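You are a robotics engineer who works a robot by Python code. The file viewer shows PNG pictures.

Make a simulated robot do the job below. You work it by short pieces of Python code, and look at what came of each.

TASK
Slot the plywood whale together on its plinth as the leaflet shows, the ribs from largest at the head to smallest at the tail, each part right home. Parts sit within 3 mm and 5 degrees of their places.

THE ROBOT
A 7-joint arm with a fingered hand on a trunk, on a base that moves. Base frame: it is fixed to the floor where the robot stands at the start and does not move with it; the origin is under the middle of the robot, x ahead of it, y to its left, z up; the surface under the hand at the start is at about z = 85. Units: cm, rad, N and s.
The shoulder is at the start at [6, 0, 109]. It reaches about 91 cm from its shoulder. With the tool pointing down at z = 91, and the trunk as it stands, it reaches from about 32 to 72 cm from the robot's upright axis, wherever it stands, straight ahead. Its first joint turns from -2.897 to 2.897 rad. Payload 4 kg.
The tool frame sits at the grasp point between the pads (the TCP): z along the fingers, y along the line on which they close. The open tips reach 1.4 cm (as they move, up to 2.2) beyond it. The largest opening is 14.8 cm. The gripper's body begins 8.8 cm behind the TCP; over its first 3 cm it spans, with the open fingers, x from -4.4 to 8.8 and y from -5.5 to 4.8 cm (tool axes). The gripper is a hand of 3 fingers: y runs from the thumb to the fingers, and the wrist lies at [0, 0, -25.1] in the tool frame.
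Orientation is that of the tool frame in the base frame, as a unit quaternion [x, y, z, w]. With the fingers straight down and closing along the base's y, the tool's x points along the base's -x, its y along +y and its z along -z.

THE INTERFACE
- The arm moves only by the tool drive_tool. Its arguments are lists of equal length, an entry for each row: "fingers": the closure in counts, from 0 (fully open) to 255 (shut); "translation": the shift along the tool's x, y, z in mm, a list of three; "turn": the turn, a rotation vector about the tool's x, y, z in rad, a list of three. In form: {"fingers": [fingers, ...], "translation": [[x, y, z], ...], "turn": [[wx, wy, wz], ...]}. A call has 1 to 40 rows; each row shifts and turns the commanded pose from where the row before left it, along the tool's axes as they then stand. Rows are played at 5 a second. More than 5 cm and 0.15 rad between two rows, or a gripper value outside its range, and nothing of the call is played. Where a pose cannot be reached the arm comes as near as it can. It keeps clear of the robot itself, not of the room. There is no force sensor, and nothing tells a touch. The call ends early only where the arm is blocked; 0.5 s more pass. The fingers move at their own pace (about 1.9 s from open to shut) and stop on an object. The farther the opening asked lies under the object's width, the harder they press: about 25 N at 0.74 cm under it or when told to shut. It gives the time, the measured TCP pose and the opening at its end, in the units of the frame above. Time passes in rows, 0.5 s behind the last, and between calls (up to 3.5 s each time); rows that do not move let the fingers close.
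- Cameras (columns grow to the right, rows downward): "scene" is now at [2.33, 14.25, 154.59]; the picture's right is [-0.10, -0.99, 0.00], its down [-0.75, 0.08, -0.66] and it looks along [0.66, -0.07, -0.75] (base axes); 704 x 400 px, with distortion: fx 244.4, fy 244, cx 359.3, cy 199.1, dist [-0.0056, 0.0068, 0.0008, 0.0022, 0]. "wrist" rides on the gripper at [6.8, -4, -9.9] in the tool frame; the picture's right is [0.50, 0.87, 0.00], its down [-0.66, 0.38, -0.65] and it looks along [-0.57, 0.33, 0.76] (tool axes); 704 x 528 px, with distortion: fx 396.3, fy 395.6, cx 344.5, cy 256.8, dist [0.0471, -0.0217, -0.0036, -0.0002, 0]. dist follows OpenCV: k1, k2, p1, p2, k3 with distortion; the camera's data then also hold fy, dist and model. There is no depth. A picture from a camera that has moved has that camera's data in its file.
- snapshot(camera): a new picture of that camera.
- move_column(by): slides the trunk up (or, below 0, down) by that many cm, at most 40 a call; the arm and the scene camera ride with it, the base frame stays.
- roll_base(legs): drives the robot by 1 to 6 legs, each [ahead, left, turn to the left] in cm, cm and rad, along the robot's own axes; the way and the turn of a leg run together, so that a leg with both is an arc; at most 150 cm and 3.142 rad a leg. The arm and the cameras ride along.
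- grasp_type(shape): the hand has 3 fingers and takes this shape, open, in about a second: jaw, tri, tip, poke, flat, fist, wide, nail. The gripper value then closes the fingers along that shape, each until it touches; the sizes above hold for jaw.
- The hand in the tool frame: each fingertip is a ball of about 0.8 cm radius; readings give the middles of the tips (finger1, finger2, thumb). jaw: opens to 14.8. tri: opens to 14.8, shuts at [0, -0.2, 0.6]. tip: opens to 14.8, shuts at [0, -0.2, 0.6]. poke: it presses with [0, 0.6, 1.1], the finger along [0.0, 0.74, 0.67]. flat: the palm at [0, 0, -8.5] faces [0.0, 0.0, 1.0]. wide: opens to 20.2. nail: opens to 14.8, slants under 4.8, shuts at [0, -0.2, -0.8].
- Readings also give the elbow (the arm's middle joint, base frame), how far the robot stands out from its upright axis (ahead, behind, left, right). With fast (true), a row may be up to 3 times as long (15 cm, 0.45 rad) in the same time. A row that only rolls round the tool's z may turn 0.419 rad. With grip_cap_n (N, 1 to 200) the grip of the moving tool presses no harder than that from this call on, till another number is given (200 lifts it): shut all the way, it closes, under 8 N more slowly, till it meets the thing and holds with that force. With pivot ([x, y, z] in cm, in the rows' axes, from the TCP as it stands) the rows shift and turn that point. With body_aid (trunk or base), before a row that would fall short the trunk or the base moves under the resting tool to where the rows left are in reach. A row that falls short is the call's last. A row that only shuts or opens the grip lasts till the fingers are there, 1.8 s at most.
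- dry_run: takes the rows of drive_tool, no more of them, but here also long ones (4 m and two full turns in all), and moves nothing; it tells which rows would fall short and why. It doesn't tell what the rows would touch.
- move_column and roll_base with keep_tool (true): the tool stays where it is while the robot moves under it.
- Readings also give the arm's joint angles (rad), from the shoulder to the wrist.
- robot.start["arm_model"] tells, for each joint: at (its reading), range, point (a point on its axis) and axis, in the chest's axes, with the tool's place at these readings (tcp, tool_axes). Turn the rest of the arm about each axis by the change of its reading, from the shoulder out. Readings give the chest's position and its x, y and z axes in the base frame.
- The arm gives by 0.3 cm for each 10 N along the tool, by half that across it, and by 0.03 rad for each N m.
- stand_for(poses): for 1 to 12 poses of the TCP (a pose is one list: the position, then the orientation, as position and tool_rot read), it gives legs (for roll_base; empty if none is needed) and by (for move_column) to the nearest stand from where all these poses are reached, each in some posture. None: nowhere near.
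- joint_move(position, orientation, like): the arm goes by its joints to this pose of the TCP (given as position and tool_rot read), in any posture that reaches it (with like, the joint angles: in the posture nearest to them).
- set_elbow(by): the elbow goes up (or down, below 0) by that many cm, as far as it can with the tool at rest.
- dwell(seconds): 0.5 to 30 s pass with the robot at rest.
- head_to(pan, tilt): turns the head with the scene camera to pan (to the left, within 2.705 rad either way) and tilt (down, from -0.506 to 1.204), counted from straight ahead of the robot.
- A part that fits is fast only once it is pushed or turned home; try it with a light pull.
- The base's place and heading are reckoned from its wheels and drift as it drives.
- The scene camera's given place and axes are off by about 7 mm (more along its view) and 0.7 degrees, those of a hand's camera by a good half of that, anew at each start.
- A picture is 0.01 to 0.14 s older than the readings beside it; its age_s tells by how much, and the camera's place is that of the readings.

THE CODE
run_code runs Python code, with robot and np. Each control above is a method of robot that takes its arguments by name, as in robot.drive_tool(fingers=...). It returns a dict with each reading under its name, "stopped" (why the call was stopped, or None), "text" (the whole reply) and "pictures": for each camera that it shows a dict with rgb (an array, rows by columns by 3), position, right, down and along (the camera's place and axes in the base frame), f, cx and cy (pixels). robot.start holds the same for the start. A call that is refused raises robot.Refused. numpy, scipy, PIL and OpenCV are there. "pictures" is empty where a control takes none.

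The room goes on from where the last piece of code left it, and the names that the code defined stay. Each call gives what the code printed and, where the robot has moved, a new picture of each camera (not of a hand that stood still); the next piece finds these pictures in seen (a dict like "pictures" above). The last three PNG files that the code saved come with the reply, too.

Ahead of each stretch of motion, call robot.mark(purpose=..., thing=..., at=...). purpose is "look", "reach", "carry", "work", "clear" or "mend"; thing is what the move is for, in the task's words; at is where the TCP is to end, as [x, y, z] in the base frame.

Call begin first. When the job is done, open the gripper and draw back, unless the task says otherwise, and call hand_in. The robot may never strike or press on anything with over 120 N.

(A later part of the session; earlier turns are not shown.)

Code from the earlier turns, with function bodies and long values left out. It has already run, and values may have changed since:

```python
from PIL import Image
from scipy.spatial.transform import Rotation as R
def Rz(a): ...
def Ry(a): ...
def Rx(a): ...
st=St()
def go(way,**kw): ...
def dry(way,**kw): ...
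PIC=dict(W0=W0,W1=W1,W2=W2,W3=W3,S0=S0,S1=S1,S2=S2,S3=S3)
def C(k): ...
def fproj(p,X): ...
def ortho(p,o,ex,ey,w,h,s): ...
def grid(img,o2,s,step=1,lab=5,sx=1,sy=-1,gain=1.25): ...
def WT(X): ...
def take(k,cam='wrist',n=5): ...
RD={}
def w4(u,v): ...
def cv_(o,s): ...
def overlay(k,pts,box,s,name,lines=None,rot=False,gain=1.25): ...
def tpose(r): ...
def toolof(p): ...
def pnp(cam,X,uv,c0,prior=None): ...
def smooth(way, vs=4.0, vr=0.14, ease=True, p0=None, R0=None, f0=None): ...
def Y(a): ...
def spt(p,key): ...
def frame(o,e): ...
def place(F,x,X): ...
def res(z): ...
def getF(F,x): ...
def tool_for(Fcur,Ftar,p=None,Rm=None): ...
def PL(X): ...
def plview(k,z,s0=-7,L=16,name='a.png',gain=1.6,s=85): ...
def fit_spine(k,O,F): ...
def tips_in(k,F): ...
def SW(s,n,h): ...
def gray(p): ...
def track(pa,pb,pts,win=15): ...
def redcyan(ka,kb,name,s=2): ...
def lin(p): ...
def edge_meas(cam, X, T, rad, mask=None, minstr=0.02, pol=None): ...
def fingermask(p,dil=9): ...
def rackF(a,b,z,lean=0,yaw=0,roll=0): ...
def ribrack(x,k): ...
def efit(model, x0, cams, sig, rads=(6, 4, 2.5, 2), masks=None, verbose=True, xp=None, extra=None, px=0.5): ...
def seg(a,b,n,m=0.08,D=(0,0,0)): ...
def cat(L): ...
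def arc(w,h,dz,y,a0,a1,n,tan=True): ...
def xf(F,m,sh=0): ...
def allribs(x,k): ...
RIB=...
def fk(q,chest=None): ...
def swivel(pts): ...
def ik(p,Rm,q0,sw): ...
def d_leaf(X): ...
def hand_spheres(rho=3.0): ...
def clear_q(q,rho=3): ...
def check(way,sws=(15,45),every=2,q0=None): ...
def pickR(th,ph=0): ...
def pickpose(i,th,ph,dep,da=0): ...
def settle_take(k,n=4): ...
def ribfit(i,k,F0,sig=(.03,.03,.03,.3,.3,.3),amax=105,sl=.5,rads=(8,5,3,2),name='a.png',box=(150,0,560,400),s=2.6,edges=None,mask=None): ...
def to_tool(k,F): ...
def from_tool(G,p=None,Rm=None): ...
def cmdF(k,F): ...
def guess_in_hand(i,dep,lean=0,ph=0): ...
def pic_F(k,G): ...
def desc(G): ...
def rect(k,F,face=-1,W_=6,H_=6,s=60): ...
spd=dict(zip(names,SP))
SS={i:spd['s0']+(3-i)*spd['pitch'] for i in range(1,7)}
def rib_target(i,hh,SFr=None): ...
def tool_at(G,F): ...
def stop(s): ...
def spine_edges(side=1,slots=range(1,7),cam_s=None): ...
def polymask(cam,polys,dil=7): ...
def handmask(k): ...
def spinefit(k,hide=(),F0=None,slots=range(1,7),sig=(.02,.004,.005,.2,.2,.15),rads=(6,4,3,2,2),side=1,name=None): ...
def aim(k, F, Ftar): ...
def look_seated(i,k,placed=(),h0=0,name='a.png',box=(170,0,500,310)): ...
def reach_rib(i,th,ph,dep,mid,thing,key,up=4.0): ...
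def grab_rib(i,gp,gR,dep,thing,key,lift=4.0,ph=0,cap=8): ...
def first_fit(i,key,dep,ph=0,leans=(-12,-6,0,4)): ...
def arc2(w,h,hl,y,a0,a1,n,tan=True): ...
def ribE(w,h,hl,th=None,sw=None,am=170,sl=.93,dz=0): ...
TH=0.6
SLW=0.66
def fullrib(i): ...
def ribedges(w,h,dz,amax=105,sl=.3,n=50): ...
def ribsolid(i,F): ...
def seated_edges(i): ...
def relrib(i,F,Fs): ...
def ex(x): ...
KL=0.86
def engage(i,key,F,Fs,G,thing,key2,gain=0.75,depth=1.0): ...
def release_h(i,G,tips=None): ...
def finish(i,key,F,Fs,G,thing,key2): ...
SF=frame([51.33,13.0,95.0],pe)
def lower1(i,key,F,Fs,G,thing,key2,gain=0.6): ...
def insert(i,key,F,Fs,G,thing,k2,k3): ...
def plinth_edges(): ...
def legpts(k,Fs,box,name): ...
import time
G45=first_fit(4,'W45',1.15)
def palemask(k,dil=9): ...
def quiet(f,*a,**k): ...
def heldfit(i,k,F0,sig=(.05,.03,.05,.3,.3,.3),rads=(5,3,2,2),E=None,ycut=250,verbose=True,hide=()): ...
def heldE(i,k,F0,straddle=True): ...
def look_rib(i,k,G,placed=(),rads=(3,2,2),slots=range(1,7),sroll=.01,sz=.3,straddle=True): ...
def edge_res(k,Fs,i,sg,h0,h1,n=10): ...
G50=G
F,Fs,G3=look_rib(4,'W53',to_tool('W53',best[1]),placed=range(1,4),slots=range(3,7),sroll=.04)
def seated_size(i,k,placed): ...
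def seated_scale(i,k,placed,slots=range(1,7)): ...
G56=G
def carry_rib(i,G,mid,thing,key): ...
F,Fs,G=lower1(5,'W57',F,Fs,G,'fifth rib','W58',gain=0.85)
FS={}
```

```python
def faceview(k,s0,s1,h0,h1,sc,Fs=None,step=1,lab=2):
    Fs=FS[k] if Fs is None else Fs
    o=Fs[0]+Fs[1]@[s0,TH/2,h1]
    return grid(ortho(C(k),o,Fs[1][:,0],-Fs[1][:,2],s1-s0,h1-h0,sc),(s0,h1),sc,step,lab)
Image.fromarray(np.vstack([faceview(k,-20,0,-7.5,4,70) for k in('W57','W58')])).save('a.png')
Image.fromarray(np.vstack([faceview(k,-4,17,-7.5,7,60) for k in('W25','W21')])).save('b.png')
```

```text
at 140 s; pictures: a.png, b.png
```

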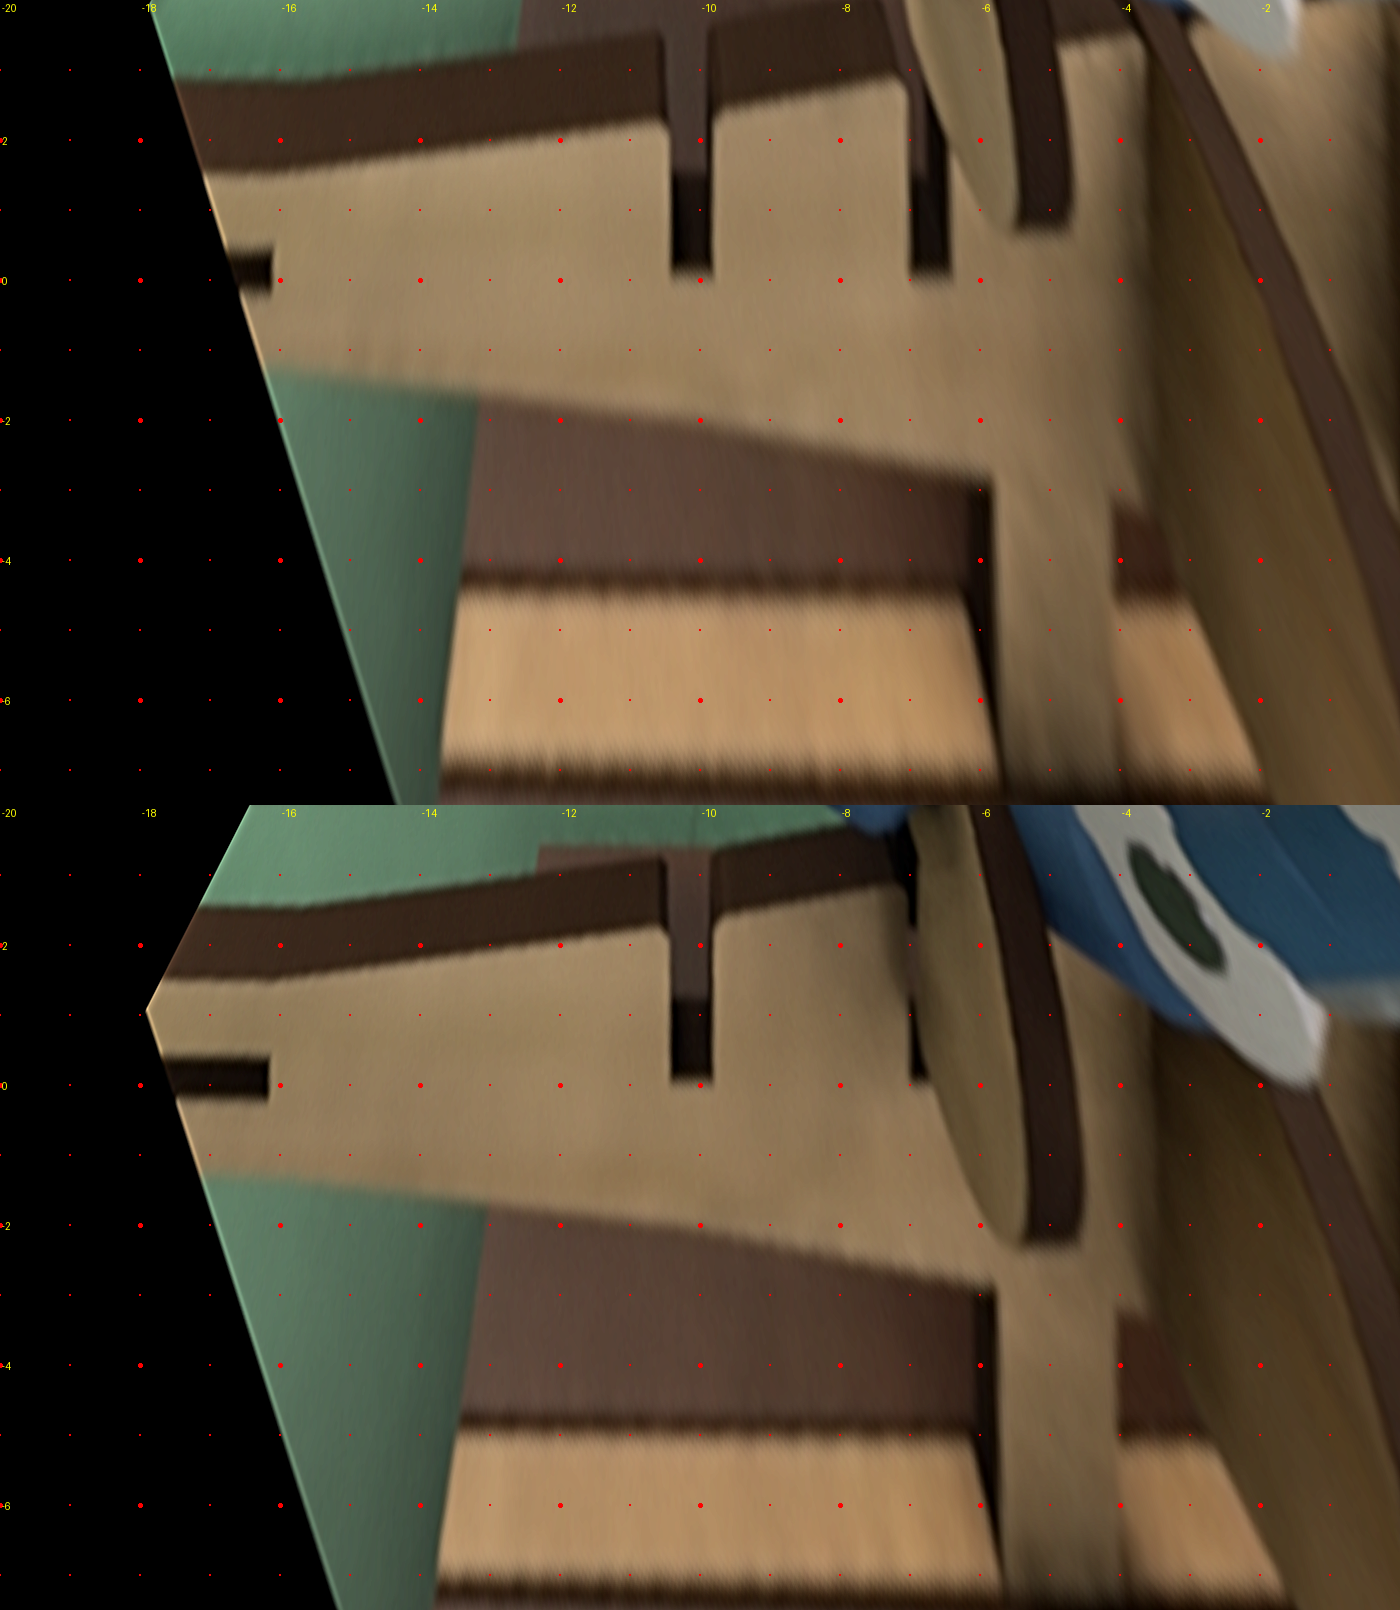

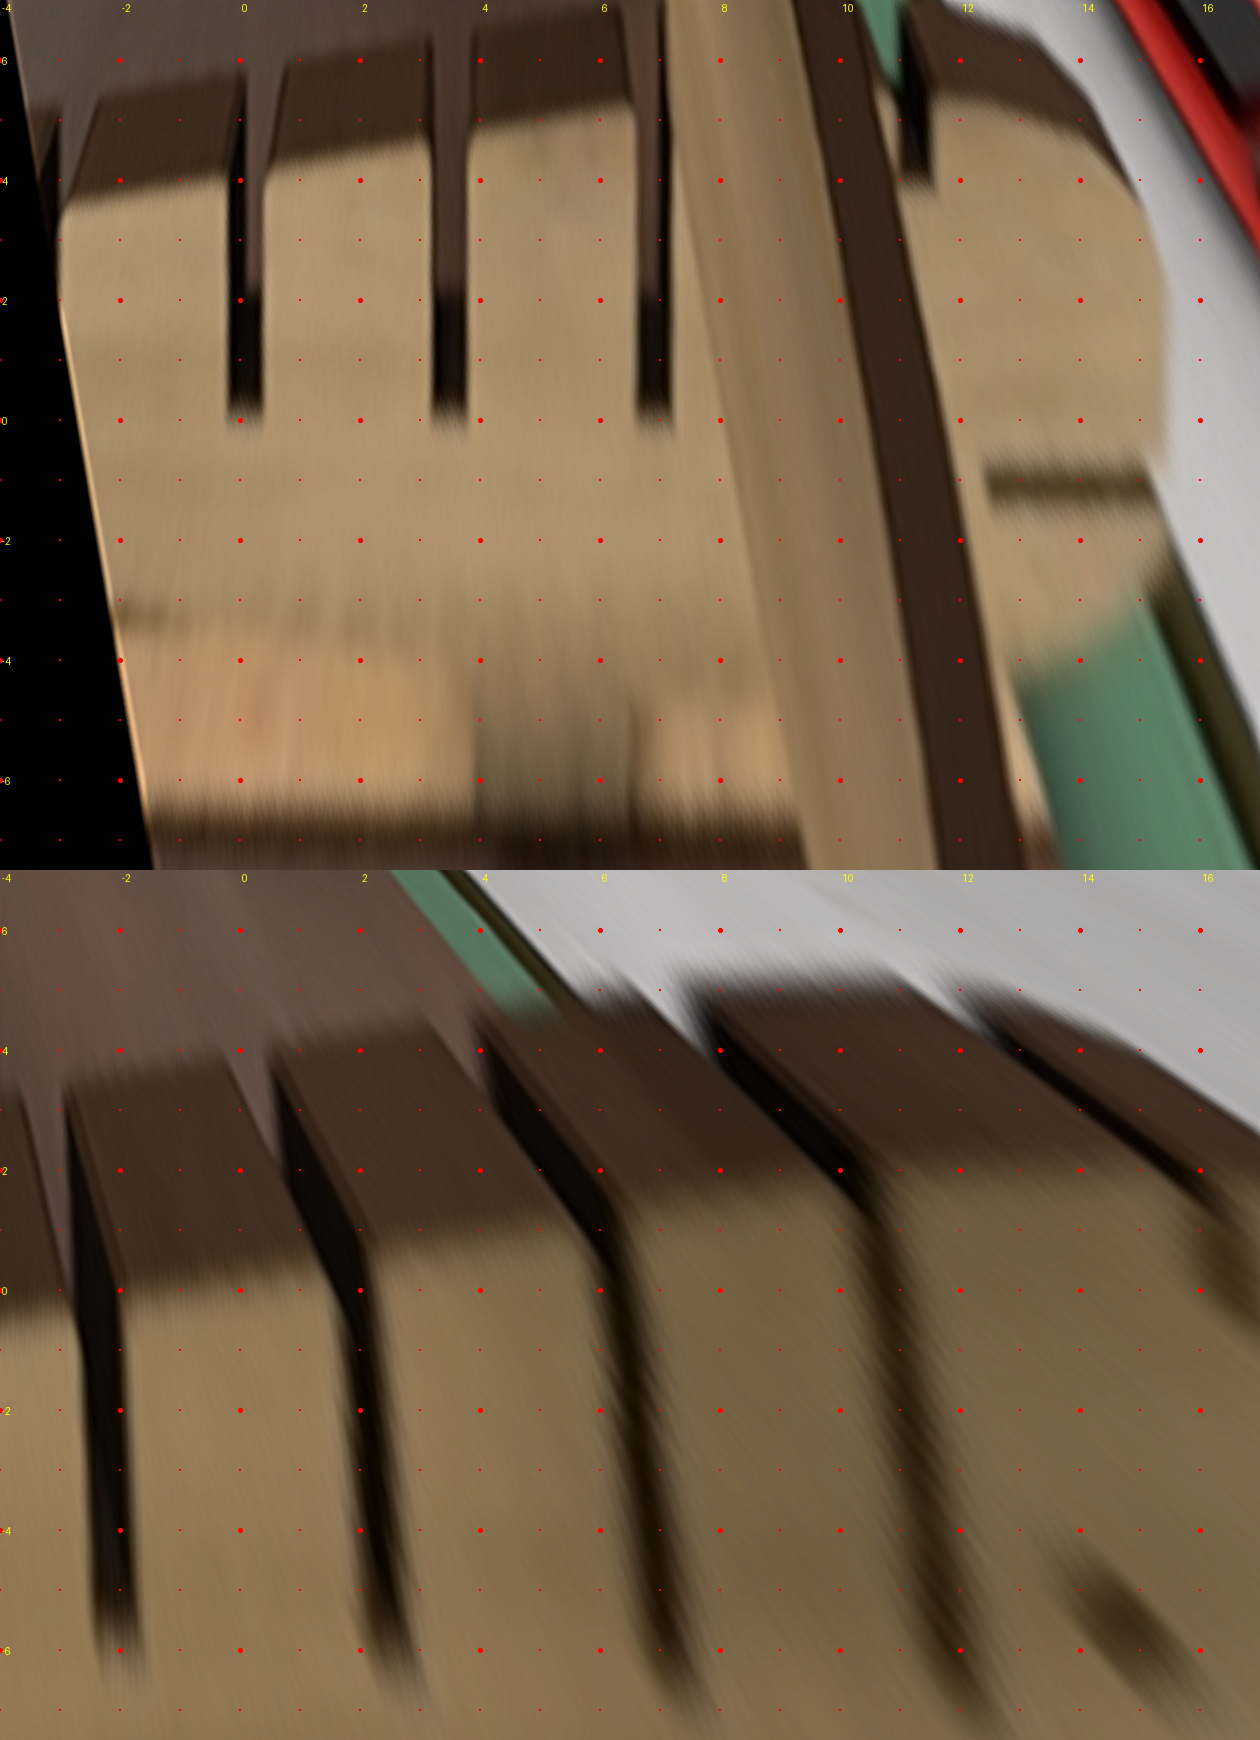

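```python
print(spd)
HELD={'W46':(4,G45),'W47':(4,G45),'W49':(4,G50),'W50':(4,G50),'W57':(5,G56),'W58':(5,G56)}
for k,i in(('W25',1),('W26',1),('W31',2),('W32',2),('W37',3),('W38',3)):
    g=quiet(first_fit,i,k,1.4);HELD[k]=(i,g);print(k,np.round(g[0],2))
PL={'W46':3,'W47':3,'W49':3,'W50':3,'W54':4,'W57':4,'W58':4,'W25':0,'W26':0,'W28':1,'W31':1,'W32':1,'W34':2,'W37':2,'W38':2,'W43':3}
def hidelist(k,Fs=None):
    h=[ribsolid(j,rib_target(j,0,Fs)) for j in range(1,PL[k]+1)]
    if k in HELD: h.append(ribsolid(HELD[k][0],pic_F(k,HELD[k][1])))
    return h
for k in PL: FS[k]=quiet(spinefit,k,hidelist(k))[0]
Image.fromarray(np.vstack([np.hstack([faceview(k,7,17,-5.5,7,50) for k in ks]) for ks in(('W25','W26','W28'),('W31','W34','W37'))])).save('a.png')
```

```text
{'t': np.float64(0.5481374331192171), 's0': np.float64(0.08000971752685182), 'pitch': np.float64(3.4022300307389544), 'w': np.float64(0.3107983161158077), 'c': np.float64(0.146486148668087), 'h1': np.float64(4.038717863613354), 'slope': np.float64(0.17579400790329408), 'hb': np.float64(-7.955138160301373), 'rt': np.float64(-5.851975658949603), 'rh': np.float64(-4.229566151304925), 'ft': np.float64(3.85815044419866), 'fh': np.float64(6.548617997643961), 'eyes': np.float64(8.894393722470426), 'eyeh': np.float64(0.8798542171724383), 'hrt': np.float64(-2.752246841370056), 'hrh': np.float64(-3.024812575799909), 'hft': np.float64(-5.369833851334588), 'curv': np.float64(0.0007316956955897806)}
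W25 [-0.13 -0.29  4.34]
W26 [-0.13 -0.27  4.33]
W31 [-0.13 -0.77  4.  ]
W32 [-0.11 -0.78  3.9 ]
W37 [-0.04 -0.57  3.53]
W38 [ 0.18 -0.64  3.34]
at 140 s; pictures: a.png
```

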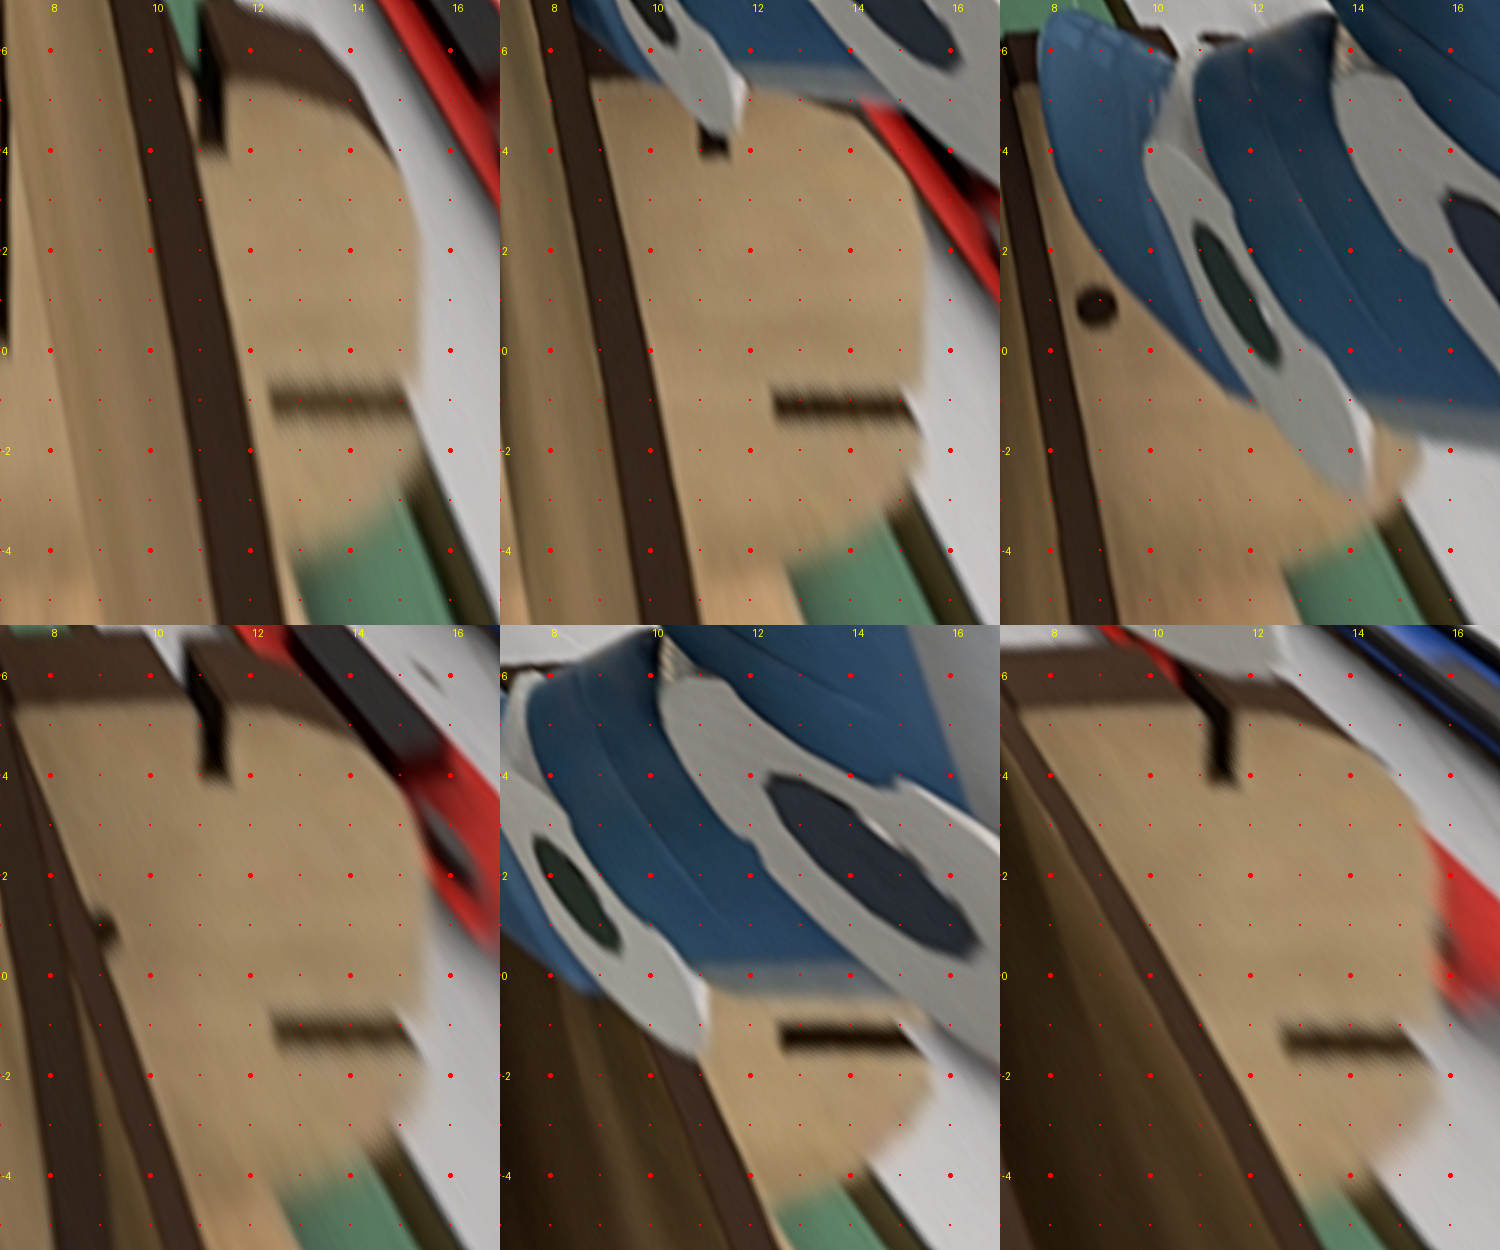

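```python
SH0=dict(ps=11.15,pb=3.95,pt0=5.35,pt1=5.46,pt2=5.38,pt3=4.78,ms=12.4,mh=-1.1,fs=15.42,c0=-4.3,c1=-3.8,
 ts=-16.17,th=0.1,tt0=1.48,tt1=2.27,tb0=-1.3,tb1=-2.1,tb2=-2.9,r0=-5.8,r1=-4.08,d4=0.02,d5=0,d6=0,tend=-18.6)
def spine_full(P,side=1,slots=range(1,7),both=True):
    y=side*TH/2;w=SLW/2;c=.15;L=[]
    S={i:SS[i]+P.get('d%d'%i,0) for i in range(1,7)}
    up=(0,0,-1);dn=(0,0,1)
    for i in slots:
        s=S[i]
        L+=[seg((s-w,y,0),(s+w,y,0),4,.25,up)]
        for sg in(-1,1): L+=[seg((s+sg*w,y,0),(s+sg*w,y,stop(s)-0.25),8,.1,(sg,0,0))]
    for i in range(1,6):
        a=S[i]-w-c;b=S[i+1]+w+c
        L+=[seg((a,y,stop(a)),(b,y,stop(b)),8,.1,up),seg((a,-y,stop(a)),(b,-y,stop(b)),8,.1)]
    def two(a,b,n): L.extend([seg((a[0],y,a[1]),(b[0],y,b[1]),n,.08,up),seg((a[0],-y,a[1]),(b[0],-y,b[1]),n,.08)])
    def one(a,b,n,D=(0,0,0),m=.1): L.append(seg((a[0],y,a[1]),(b[0],y,b[1]),n,m,D))
    two((-16.1,P['tt0']),(-10.65,P['tt1']),12);two((-18.2,P['tt0']),(-16.1,P['tt0']),5)
    one((-16.1,P['tb0']),(-10.1,P['tb1']),12,dn);one((-10.1,P['tb1']),(-5.8,P['tb2']),10,dn);one((-18.2,P['tb0']),(-16.1,P['tb0']),5,dn)
    one((P['r0'],-3.1),(P['r0'],-6.3),7,(1,0,0));one((P['r1'],-3.4),(P['r1'],-4.4),4,(-1,0,0))
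    one((P['ts'],P['th']-w),(P['ts'],P['th']+w),4,(1,0,0),.25)
    for sg in(-1,1): one((-18.3,P['th']+sg*w),(P['ts'],P['th']+sg*w),7,(0,0,sg))
    one((P['ps']-w,P['pb']),(P['ps']+w,P['pb']),4,up,.25)
    for sg in(-1,1): one((P['ps']+sg*w,P['pb']),(P['ps']+sg*w,5.25),6,(sg,0,0),.15)
    two((7.5,P['pt0']),(10.6,P['pt1']),8);two((12.4,P['pt2']),(13.9,P['pt3']),5)
    one((P['ms'],P['mh']-w),(P['ms'],P['mh']+w),4,(-1,0,0),.25)
    for sg in(-1,1): one((P['ms'],P['mh']+sg*w),(14.9,P['mh']+sg*w),8,(0,0,sg))
    one((P['fs'],-0.5),(P['fs'],2.1),7);one((12.5,P['c0']),(13.9,P['c1']),4,dn)
    return cat(L)
ks=list(PL);names=[n for n in SH0 if n!='tend'];ns=len(names)
MASK={k:handmask(k)|polymask(C(k),hidelist(k,FS[k])) for k in ks}
def Fk(x,k):
    y=x[ns+6*ks.index(k):][:6];F0=FS[k];return F0[0]+F0[1]@y[3:],F0[1]@R.from_rotvec(y[:3]).as_matrix()
def mod(x,k): return xf(Fk(x,k),spine_full(dict(zip(names,x[:ns])),slots=range(PL[k]+1,7)))
t0=time.time()
x0=np.r_[[SH0[n] for n in names],np.zeros(6*len(ks))];sig=np.r_[[.02 if n[0]=='d' else .3 for n in names],np.tile([.02,.005,.01,.3,.3,.3],len(ks))]
CAMS={k:C(k) for k in ks}
def bundle(x,rads):
    for rad in rads:
        M={}
        for k,c in CAMS.items():
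            X,T,D=mod(x,k);dv=fproj(c,X+0.01*D)-fproj(c,X)
            def pol(g,n,u):
                s=np.sign((dv*n).sum(1))*(np.abs(D).sum(1)>0)
                return ((s[:,None]*(g[...,0]-0.9*g[...,2])>0.15*np.linalg.norm(g,axis=-1))|(s[:,None]==0))*1.0
            M[k]=edge_meas(c,X,T,rad,MASK[k],pol=pol,minstr=0.03)
        sc=max(.5,rad/4)
        res=lambda x,k:(((fproj(CAMS[k],mod(x,k)[0])-M[k][0])*M[k][1]).sum(1))[M[k][2]]/sc
        for it in range(4):
            H=np.diag(1/sig**2);g=(x-x0)/sig**2
            for j,k in enumerate(ks):
                e=res(x,k);idx=list(range(ns))+list(range(ns+6*j,ns+6*j+6));J=np.zeros((len(e),len(idx)))
                for a,ii in enumerate(idx):
                    y=x.copy();y[ii]+=1e-4;J[:,a]=(res(y,k)-e)/1e-4
                w=1/(1+e*e/2);H[np.ix_(idx,idx)]+=J.T@(J*w[:,None]);g[idx]+=J.T@(w*e)
            x=x-np.linalg.solve(H,g)
    return x,np.sqrt(np.diag(np.linalg.inv(H))),{k:res(x,k)*sc for k in ks}
x,sd,RS=bundle(x0.copy(),(5,3,2))
print(time.time()-t0)
SH=dict(zip(names,x[:ns]));SH['tend']=-18.6
print({n:(round(v,2),round(s,3)) for n,v,s in zip(names,x,sd)})
for k in ks:
    F_=Fk(x,k);print(k,len(RS[k]),'med %.2f'%np.median(abs(RS[k])),'rot',np.round(R.from_matrix(SF[1].T@F_[1]).as_rotvec(degrees=True),2),'pos',np.round(SF[1].T@(F_[0]-SF[0]),2))
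FSB={k:Fk(x,k) for k in ks}
```

```text
16.80301332473755
{'ps': (np.float64(11.29), np.float64(0.014)), 'pb': (np.float64(3.85), np.float64(0.016)), 'pt0': (np.float64(5.37), np.float64(0.015)), 'pt1': (np.float64(5.51), np.float64(0.016)), 'pt2': (np.float64(5.32), np.float64(0.014)), 'pt3': (np.float64(4.74), np.float64(0.015)), 'ms': (np.float64(12.43), np.float64(0.02)), 'mh': (np.float64(-1.25), np.float64(0.021)), 'fs': (np.float64(15.57), np.float64(0.023)), 'c0': (np.float64(-4.52), np.float64(0.068)), 'c1': (np.float64(-3.99), np.float64(0.062)), 'ts': (np.float64(-16.17), np.float64(0.021)), 'th': (np.float64(0.18), np.float64(0.017)), 'tt0': (np.float64(1.5), np.float64(0.01)), 'tt1': (np.float64(2.21), np.float64(0.007)), 'tb0': (np.float64(-1.15), np.float64(0.022)), 'tb1': (np.float64(-1.87), np.float64(0.015)), 'tb2': (np.float64(-2.67), np.float64(0.017)), 'r0': (np.float64(-5.87), np.float64(0.008)), 'r1': (np.float64(-4.27), np.float64(0.008)), 'd4': (np.float64(-0.01), np.float64(0.004)), 'd5': (np.float64(-0.02), np.float64(0.007)), 'd6': (np.float64(-0.02), np.float64(0.009))}
W46 174 med 0.10 rot [-0.44 -0.58 -0.03] pos [ 0.17 -0.14 -0.07]
W47 169 med 0.14 rot [-0.42 -0.74  0.04] pos [-0.02 -0.02 -0.  ]
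W49 165 med 0.14 rot [-0.5  -0.68 -0.14] pos [ 0.06 -0.09 -0.15]
W50 165 med 0.14 rot [-0.43 -0.33 -0.15] pos [ 0.23 -0.02 -0.01]
W54 126 med 0.14 rot [-0.49 -0.71  0.1 ] pos [ 0.17 -0.09 -0.01]
W57 168 med 0.10 rot [-0.34 -0.7  -0.06] pos [ 0.16 -0.07 -0.11]
W58 157 med 0.10 rot [-0.35 -0.71 -0.02] pos [ 0.09 -0.06 -0.09]
W25 156 med 0.15 rot [ 0.25  0.08 -0.16] pos [ 0.1   0.09 -0.04]
W26 138 med 0.13 rot [ 0.34 -0.19 -0.08] pos [ 0.09 -0.02 -0.1 ]
W28 108 med 0.19 rot [ 0.28 -0.41  0.  ] pos [ 0.09 -0.03 -0.03]
W31 172 med 0.14 rot [ 0.08 -0.06 -0.15] pos [-0.02  0.06 -0.04]
W32 131 med 0.15 rot [ 0.14 -0.48 -0.11] pos [-0.05  0.12 -0.07]
W34 117 med 0.18 rot [ 0.27 -0.54 -0.03] pos [-0.04  0.04 -0.02]
W37 181 med 0.16 rot [-0.14 -0.33 -0.09] pos [ 0.05 -0.02 -0.05]
W38 139 med 0.17 rot [-0.34 -0.47  0.06] pos [ 0.19 -0.09  0.03]
W43 140 med 0.20 rot [-1.27 -0.67 -0.03] pos [ 0.14  0.22 -0.05]
at 140 s; pictures: none, as the robot has not moved
```

```python
SFM=(SF[0]+SF[1]@[0.1,-0.05,-0.06],SF[1]@R.from_rotvec([-0.4,-0.65,-0.03],degrees=True).as_matrix())
def spinefit2(k,hide=(),F0=None,slots=range(1,7),sig=(.015,.004,.004,.2,.2,.15),rads=(6,4,3,2,2),side=1,mask=None):
    F0=SFM if F0 is None else F0;E=spine_full(SH,side,slots);c=C(k)
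    m=(handmask(k) if mask is None else mask)|polymask(c,hide)
    def Fx(x): return F0[0]+F0[1]@x[3:],F0[1]@R.from_rotvec(x[:3]).as_matrix()
    x,sd,M=efit(lambda x,k:xf(Fx(x),E),np.zeros(6),{k:c},sig,rads=rads,masks={k:m})
    print('spine drot',np.degrees(x[:3]),'+-',np.degrees(sd[:3]),'dpos',x[3:],'+-',sd[3:])
    return Fx(x),xf(Fx(x),E)[0][M[k][2]]
spinefit_old=spinefit
def rib_target(i,hh,SFr=None):
    SFr=SF if SFr is None else SFr
    return SFr[0]+SFr[1]@[SS[i]+SH.get('d%d'%i,0),0,hh],SFr[1]@Rz(-90)
def look_rib(i,k,G,placed=(),rads=(3,2,2),slots=None,sroll=.01,sz=.3,straddle=True):
    F0=pic_F(k,G);E=heldE(i,k,F0,straddle)
    F,M=heldfit(i,k,F0,sig=(.05,sroll,.05,.3,.3,sz),rads=rads,E=E)
    Fs,Xs=spinefit2(k,[ribsolid(i,F)]+[ribsolid(j,rib_target(j,0)) for j in placed],slots=range(i,7));relrib(i,F,Fs)
    G=to_tool(k,F);desc(G)
    overlay(k,np.vstack([Xs,xf(F,E)[0][M[2]]]),(170,0,500,310),3.6,'a.png');return F,Fs,G
F,Fs,G=look_rib(4,'W53',G3,placed=range(1,4),sroll=.04)
F,Fs,G=look_rib(5,'W57',G56,placed=range(1,5),straddle=False)
F,Fs,G=look_rib(5,'W58',G56,placed=range(1,5))
```

```text
W53 71 of 88 inl 70 med 0.12
sd [0.11 1.69 0.13] [0.028 0.011 0.057]
   W53 147 of 303 inl 144 med 0.16
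spine drot [-0.049 -0.013 -0.027] +- [0.07  0.052 0.034] dpos [-0.037 -0.058 -0.022] +- [0.003 0.005 0.01 ]
rib rel slot (x across, y along, up): centre [0.05  0.039 2.713] mouth [ 0.142  0.243 -0.261] lean,roll,yaw [ 3.927 -1.771 -0.003]
in hand: o [ 0.032 -0.232  2.322] lean,roll,yaw [5.964 1.135 0.461]
   W57 74 of 134 inl 72 med 0.15
sd [0.11 0.43 0.2 ] [0.027 0.014 0.04 ]
   W57 171 of 283 inl 168 med 0.11
spine drot [ 0.064 -0.068 -0.028] +- [0.068 0.053 0.024] dpos [ 0.057 -0.018 -0.05 ] +- [0.004 0.005 0.012]
rib rel slot (x across, y along, up): centre [ 0.054 -0.016  6.196] mouth [0.034 0.001 3.767] lean,roll,yaw [ 0.404  0.472 -0.06 ]
in hand: o [-0.095 -0.541  2.149] lean,roll,yaw [-2.186  0.182  0.039]
   W58 62 of 89 inl 60 med 0.11
sd [0.14 0.56 0.22] [0.02  0.011 0.032]
   W58 158 of 283 inl 155 med 0.09
spine drot [ 0.055 -0.074  0.016] +- [0.066 0.044 0.027] dpos [-0.006 -0.006 -0.025] +- [0.004 0.005 0.009]
rib rel slot (x across, y along, up): centre [-0.109  0.092  3.43 ] mouth [-0.055  0.018  1.002] lean,roll,yaw [-1.752 -1.293 -0.178]
in hand: o [-0.073 -0.59   2.115] lean,roll,yaw [-3.248 -0.207 -0.027]
at 140 s; pictures: a.png
```

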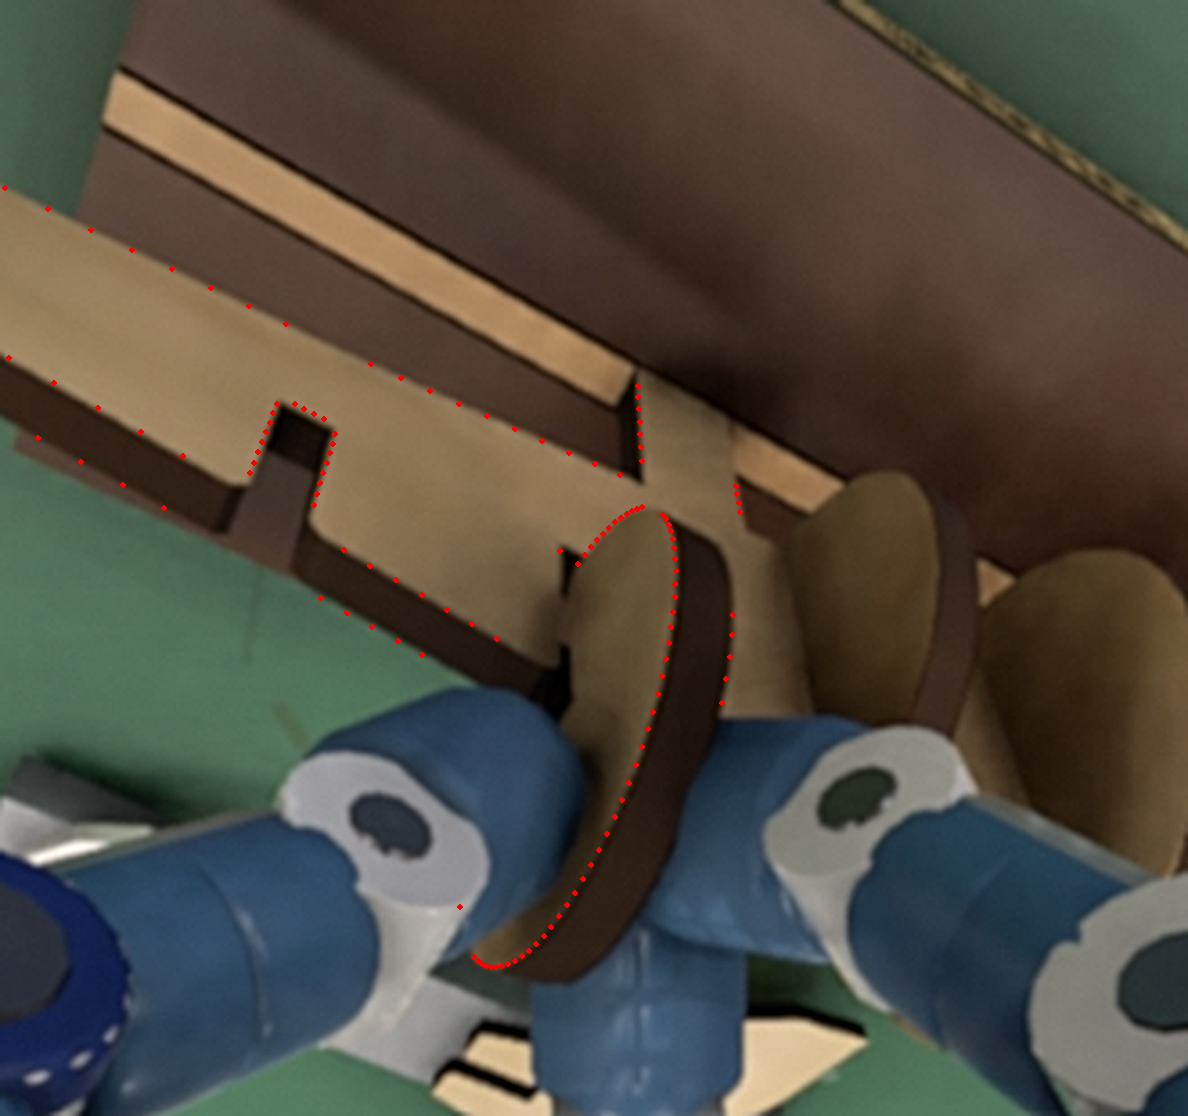

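```python
hh=release_h(5,G);G58=G
p1=st.p+[0.09,-0.11,-0.25];p2=p1+[0,0,-(3.43-0.25-hh)];print(hh)
robot.mark(purpose='work',thing='fifth rib',at=p2.tolist())
r=go([(p1,None,255,0.3),(p2,None,255,0.24)]);settle_take('W59')
F,Fs,G=look_rib(5,'W59',G,placed=range(1,5))
```

```text
2.296603428511986
t 141.5 stopped None pos [51.04, 6.85, 99.3] err [ 0.036  0.024 -0.101] roterr deg [ 0.045 -0.23   0.132] open 0.6
  q [-1.133, 0.279, -0.716, 2.246, 0.335, 0.668, -1.363] elbow [27.69, -0.06, 146.87] base [14.51, -10.31, 0.002] chest [14.45, -10.07, 115.16] tips [[0.61, 0.37, 0.52], [-0.61, 0.41, 0.44], [-0.06, -1.33, 0.58]]
   W59 56 of 89 inl 54 med 0.10
sd [0.14 0.56 0.21] [0.024 0.013 0.036]
   W59 142 of 283 inl 138 med 0.09
spine drot [-0.529 -0.104 -0.009] +- [0.069 0.041 0.028] dpos [-0.021  0.     0.05 ] +- [0.004 0.005 0.008]
rib rel slot (x across, y along, up): centre [0.058 0.032 2.335] mouth [ 0.099  0.108 -0.093] lean,roll,yaw [ 1.796 -0.966 -0.119]
in hand: o [-0.067 -0.487  2.102] lean,roll,yaw [ 0.264 -0.411  0.045]
at 141 s; pictures: scene, wrist, a.png
```

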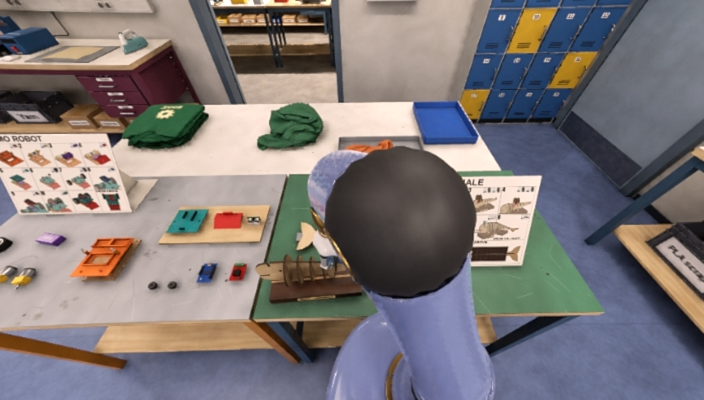

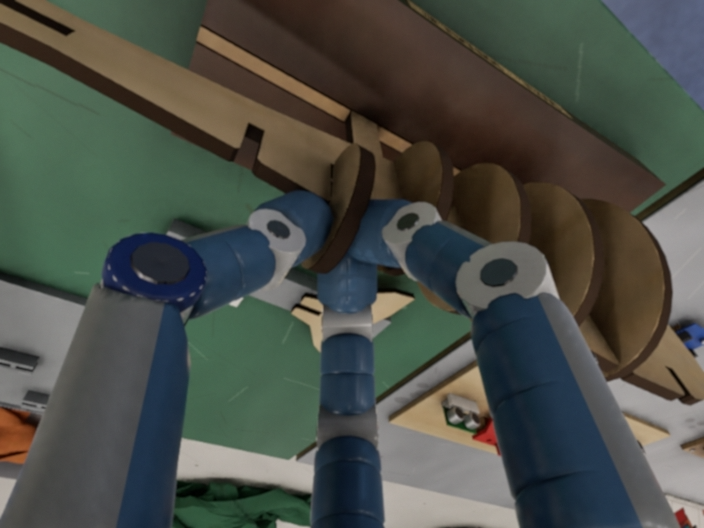

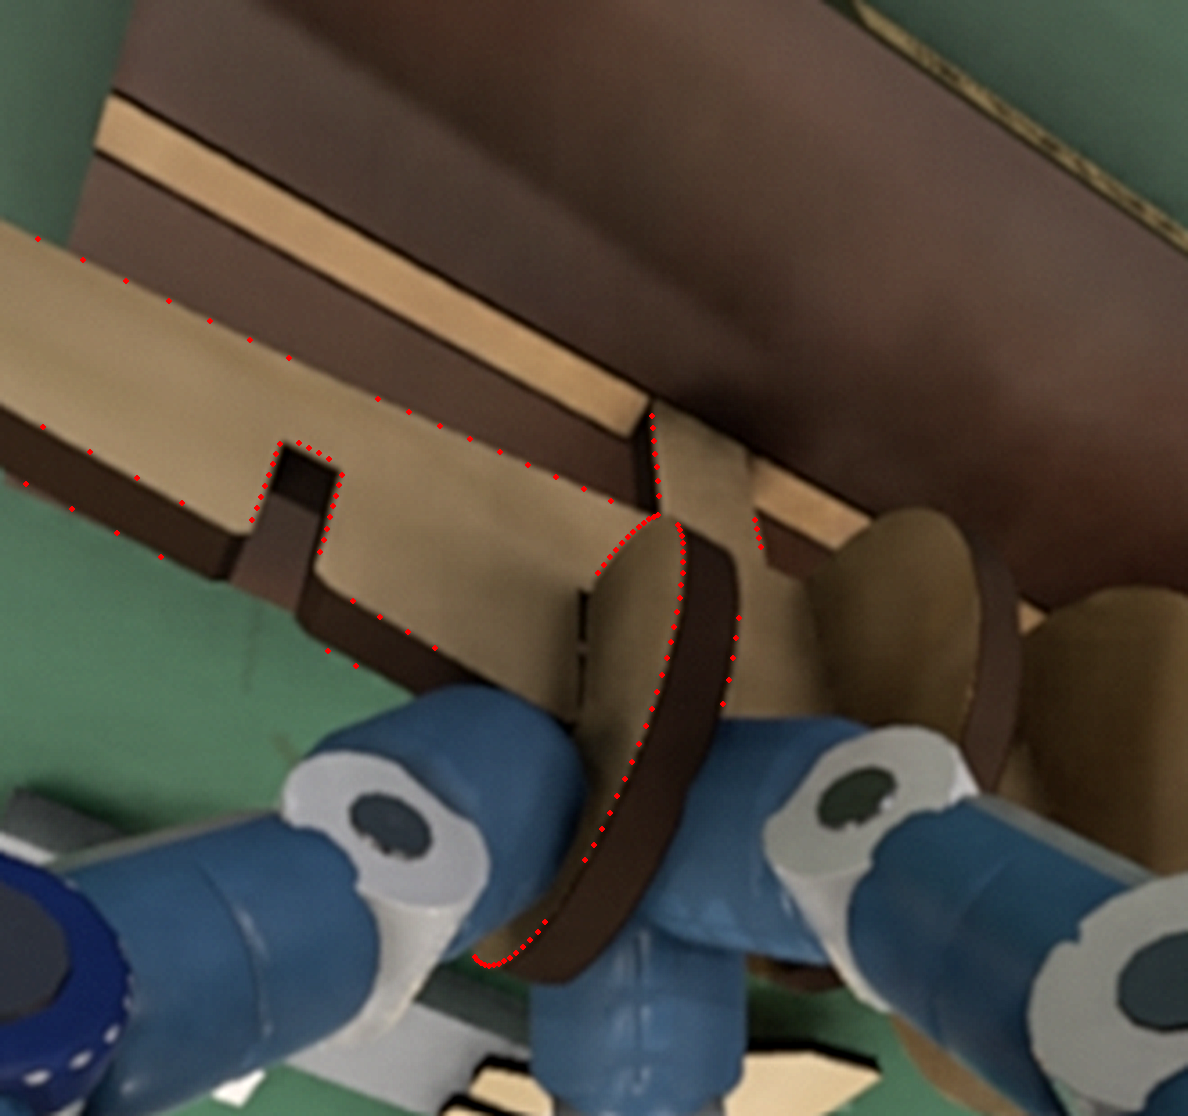

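```python
def look_seated(i,k,placed=(),name='a.png',box=(170,0,500,310)):
    Fs,Xs=spinefit2(k,[ribsolid(j,rib_target(j,0)) for j in list(placed)+[i]],slots=range(i+1,7))
    E=seated_edges(i)
    F=ribfit(i,k,rib_target(i,0,Fs),sig=(.02,.005,.1,.05,.05,.3),edges=E,rads=(5,3,2,2),name=None,mask=fingermask(PIC[k],5));relrib(i,F,Fs)
    overlay(k,np.vstack([Xs,xf(F,E)[0]]),box,3.6,name);return F,Fs
robot.mark(purpose='clear',thing='fifth rib',at=st.p.tolist())
r=go([(st.p,None,216,1)]);settle_take('W60')
F,Fs=look_seated(5,'W60',placed=range(1,5))
```

```text
t 142.6 stopped None pos [51.04, 6.85, 99.28] err [ 0.036  0.024 -0.121] roterr deg [ 0.045 -0.23   0.132] open 2.25
  q [-1.133, 0.279, -0.714, 2.248, 0.335, 0.667, -1.363] elbow [27.69, -0.06, 146.87] base [14.51, -10.31, 0.002] chest [14.45, -10.07, 115.16] tips [[1.68, 0.89, 0.59], [-1.57, 0.97, 0.58], [-0.01, -2.15, 0.54]]
   W60 124 of 263 inl 121 med 0.09
spine drot [-0.087 -0.08  -0.011] +- [0.081 0.042 0.03 ] dpos [-0.029 -0.058  0.045] +- [0.004 0.005 0.008]
   W60 78 of 87 inl 78 med 0.23
rib 5 drot [-0.979 -0.183  0.469] +- [0.204 0.283 0.297] dpos [ 0.083  0.025 -0.06 ] +- [0.017 0.019 0.04 ]
rib rel slot (x across, y along, up): centre [ 0.083  0.025 -0.06 ] mouth [ 0.091 -0.017 -2.489] lean,roll,yaw [-0.979 -0.179  0.471]
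at 143 s; pictures: scene, wrist, a.png
```

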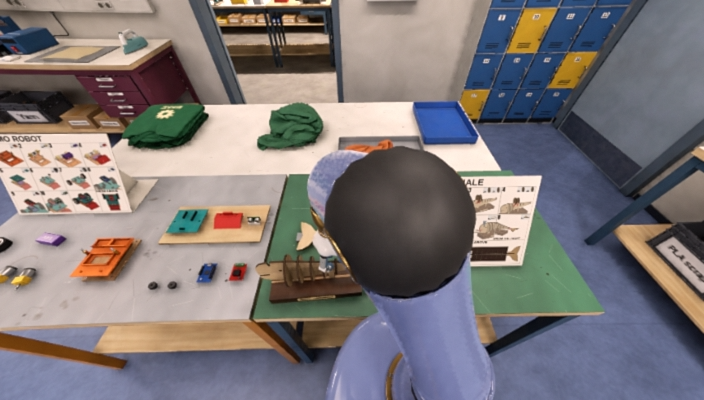

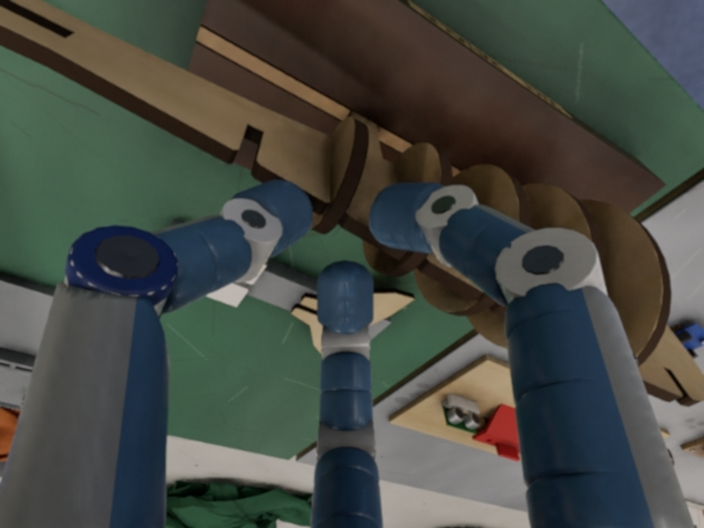

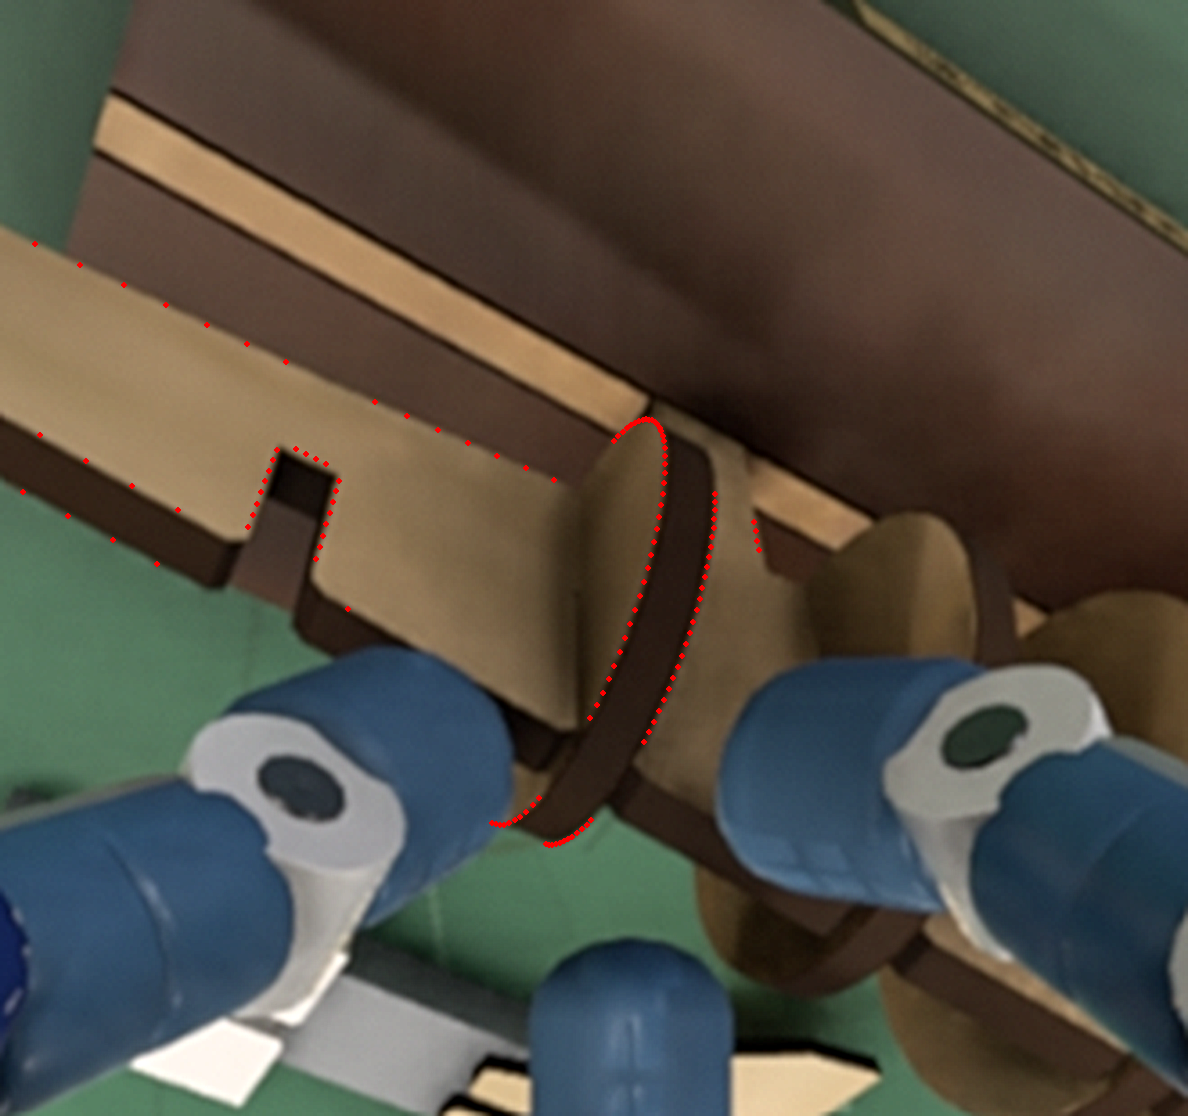

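```python
RIB[6]['w'],RIB[6]['h']=1.74,2.165;RIB[6]['z']=86.2+KL*2.165
for k in('W29','W30a','W44','W45a','W55','W56a','W35'): 
    q=RD[k]['joint angles'];print(k,round(swivel(fk(q)[0]),1),np.round(clear_q(q),1))
for th,ph in((26,0),(26,8),(26,15),(24,0),(28,0),(30,0),(24,12)):
    p_,R_=pickpose(6,th,ph,1.05);print(th,ph,np.round(p_,1));check([(p_,R_,200)],sws=(30,45))
```

```text
W29 43.9 [11.  16.2]
W30a 45.3 [ 9.4 15.2]
W44 40.5 [ 5.8 13.8]
W45a 41.6 [ 3.1 13.6]
W55 43.8 [ 9.2 12.4]
W56a 43.1 [ 7.1 12.6]
W35 41.5 [ 8.5 10.5]
26 0 [ 94.6 -16.5  89.8]
sw 30 arm clr 2.5 hand clr 13.9 ikerr 0.00 maxreach 63.5 q [-0.12   1.273 -0.551  0.813  0.712  0.73  -0.293]
sw 45 arm clr 2.1 hand clr 13.9 ikerr 0.00 maxreach 63.5 q [-0.201  1.337 -0.813  0.813  1.022  0.81  -0.391]
26 8 [ 94.6 -16.3  89.7]
sw 30 arm clr 3.4 hand clr 14.0 ikerr 0.00 maxreach 63.6 q [-0.169  1.283 -0.549  0.799  0.486  0.704 -0.133]
sw 45 arm clr 3.5 hand clr 14.0 ikerr 0.00 maxreach 63.6 q [-0.249  1.345 -0.811  0.799  0.818  0.767 -0.255]
26 15 [ 94.6 -16.1  89.7]
sw 30 arm clr 4.4 hand clr 14.5 ikerr 0.00 maxreach 63.9 q [-0.205  1.305 -0.545  0.768  0.28   0.711  0.016]
sw 45 arm clr 4.8 hand clr 14.5 ikerr 0.00 maxreach 63.9 q [-0.282  1.365 -0.806  0.768  0.622  0.754 -0.118]
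24 0 [ 94.6 -16.5  89.8]
sw 30 arm clr 2.4 hand clr 14.4 ikerr 0.00 maxreach 64.3 q [-0.097  1.304 -0.545  0.724  0.667  0.804 -0.24 ]
sw 45 arm clr 2.0 hand clr 14.4 ikerr 0.00 maxreach 64.3 q [-0.169  1.361 -0.808  0.725  0.969  0.873 -0.327]
28 0 [ 94.6 -16.5  89.8]
sw 30 arm clr 2.4 hand clr 13.3 ikerr 0.00 maxreach 62.7 q [-0.14   1.248 -0.555  0.889  0.764  0.661 -0.349]
sw 45 arm clr 2.1 hand clr 13.3 ikerr 0.00 maxreach 62.7 q [-0.229  1.318 -0.818  0.889  1.081  0.752 -0.456]
30 0 [ 94.6 -16.5  89.8]
sw 30 arm clr 2.2 hand clr 12.8 ikerr 0.00 maxreach 62.0 q [-0.158  1.228 -0.559  0.956  0.824  0.598 -0.412]
sw 45 arm clr 2.0 hand clr 12.8 ikerr 0.00 maxreach 62.0 q [-0.253  1.303 -0.822  0.956  1.145  0.7   -0.524]
24 12 [ 94.7 -16.1  89.7]
sw 30 arm clr 3.7 hand clr 14.8 ikerr 0.00 maxreach 64.6 q [-0.166  1.327 -0.542  0.689  0.348  0.79  -0.023]
sw 45 arm clr 4.0 hand clr 14.8 ikerr 0.00 maxreach 64.6 q [-0.236  1.381 -0.804  0.69   0.669  0.834 -0.131]
at 143 s; pictures: none, as the robot has not moved
```

```python
gp,gR=reach_rib(6,25,10,1.05,[((65,4,105.5),Ry(-5)@Y(-28),170),((85,-8,102),Rx(-6)@Ry(-18)@Y(-75),170)],'smallest rib','W61')
```

```text
sw 15 arm clr 5.9 hand clr 8.1 ikerr 0.00 maxreach 64.0 q [-0.082  1.2   -0.282  0.756  0.072  0.778  0.05 ]
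sw 45 arm clr 5.9 hand clr 8.1 ikerr 0.00 maxreach 64.0 q [-0.25   1.299 -0.825  0.756  0.728  0.854 -0.197]
16 rows: every row is in reach
fingertips at the last pose, as now bent (base frame): [[96.0, -14.8, 93.2], [95.7, -17.9, 93.8], [93.1, -16.3, 92.2]]
t 147.0 stopped None pos [94.86, -16.07, 93.57] err [ 0.219  0.126 -0.144] roterr deg [ 0.098 -0.161  0.183] open 4.89
  q [-0.262, 1.325, -0.892, 0.744, 0.81, 0.873, -0.22] elbow [53.37, -4.16, 121.13] base [14.51, -10.31, 0.002] chest [14.5, -10.08, 115.39] tips [[2.91, 1.63, 0.62], [-2.91, 1.69, 0.58], [-0.04, -3.25, 0.56]]
   W61 66 of 72 inl 65 med 0.15
rib 6 drot [-0.053 -0.02   0.453] +- [0.228 0.278 0.206] dpos [ 0.188  0.023 -0.207] +- [0.037 0.032 0.041]
offset [-0.114 -0.121 -0.159] swivel 48.97872679844323 clear (np.float64(5.803497094705429), np.float64(14.078998725972085))
sw 48.97872679844323 arm clr 3.8 hand clr 14.3 ikerr 0.00 maxreach 64.0 q [-0.265  1.38  -0.876  0.765  0.832  0.805 -0.228]
at 147 s; pictures: scene, wrist, a.png
```

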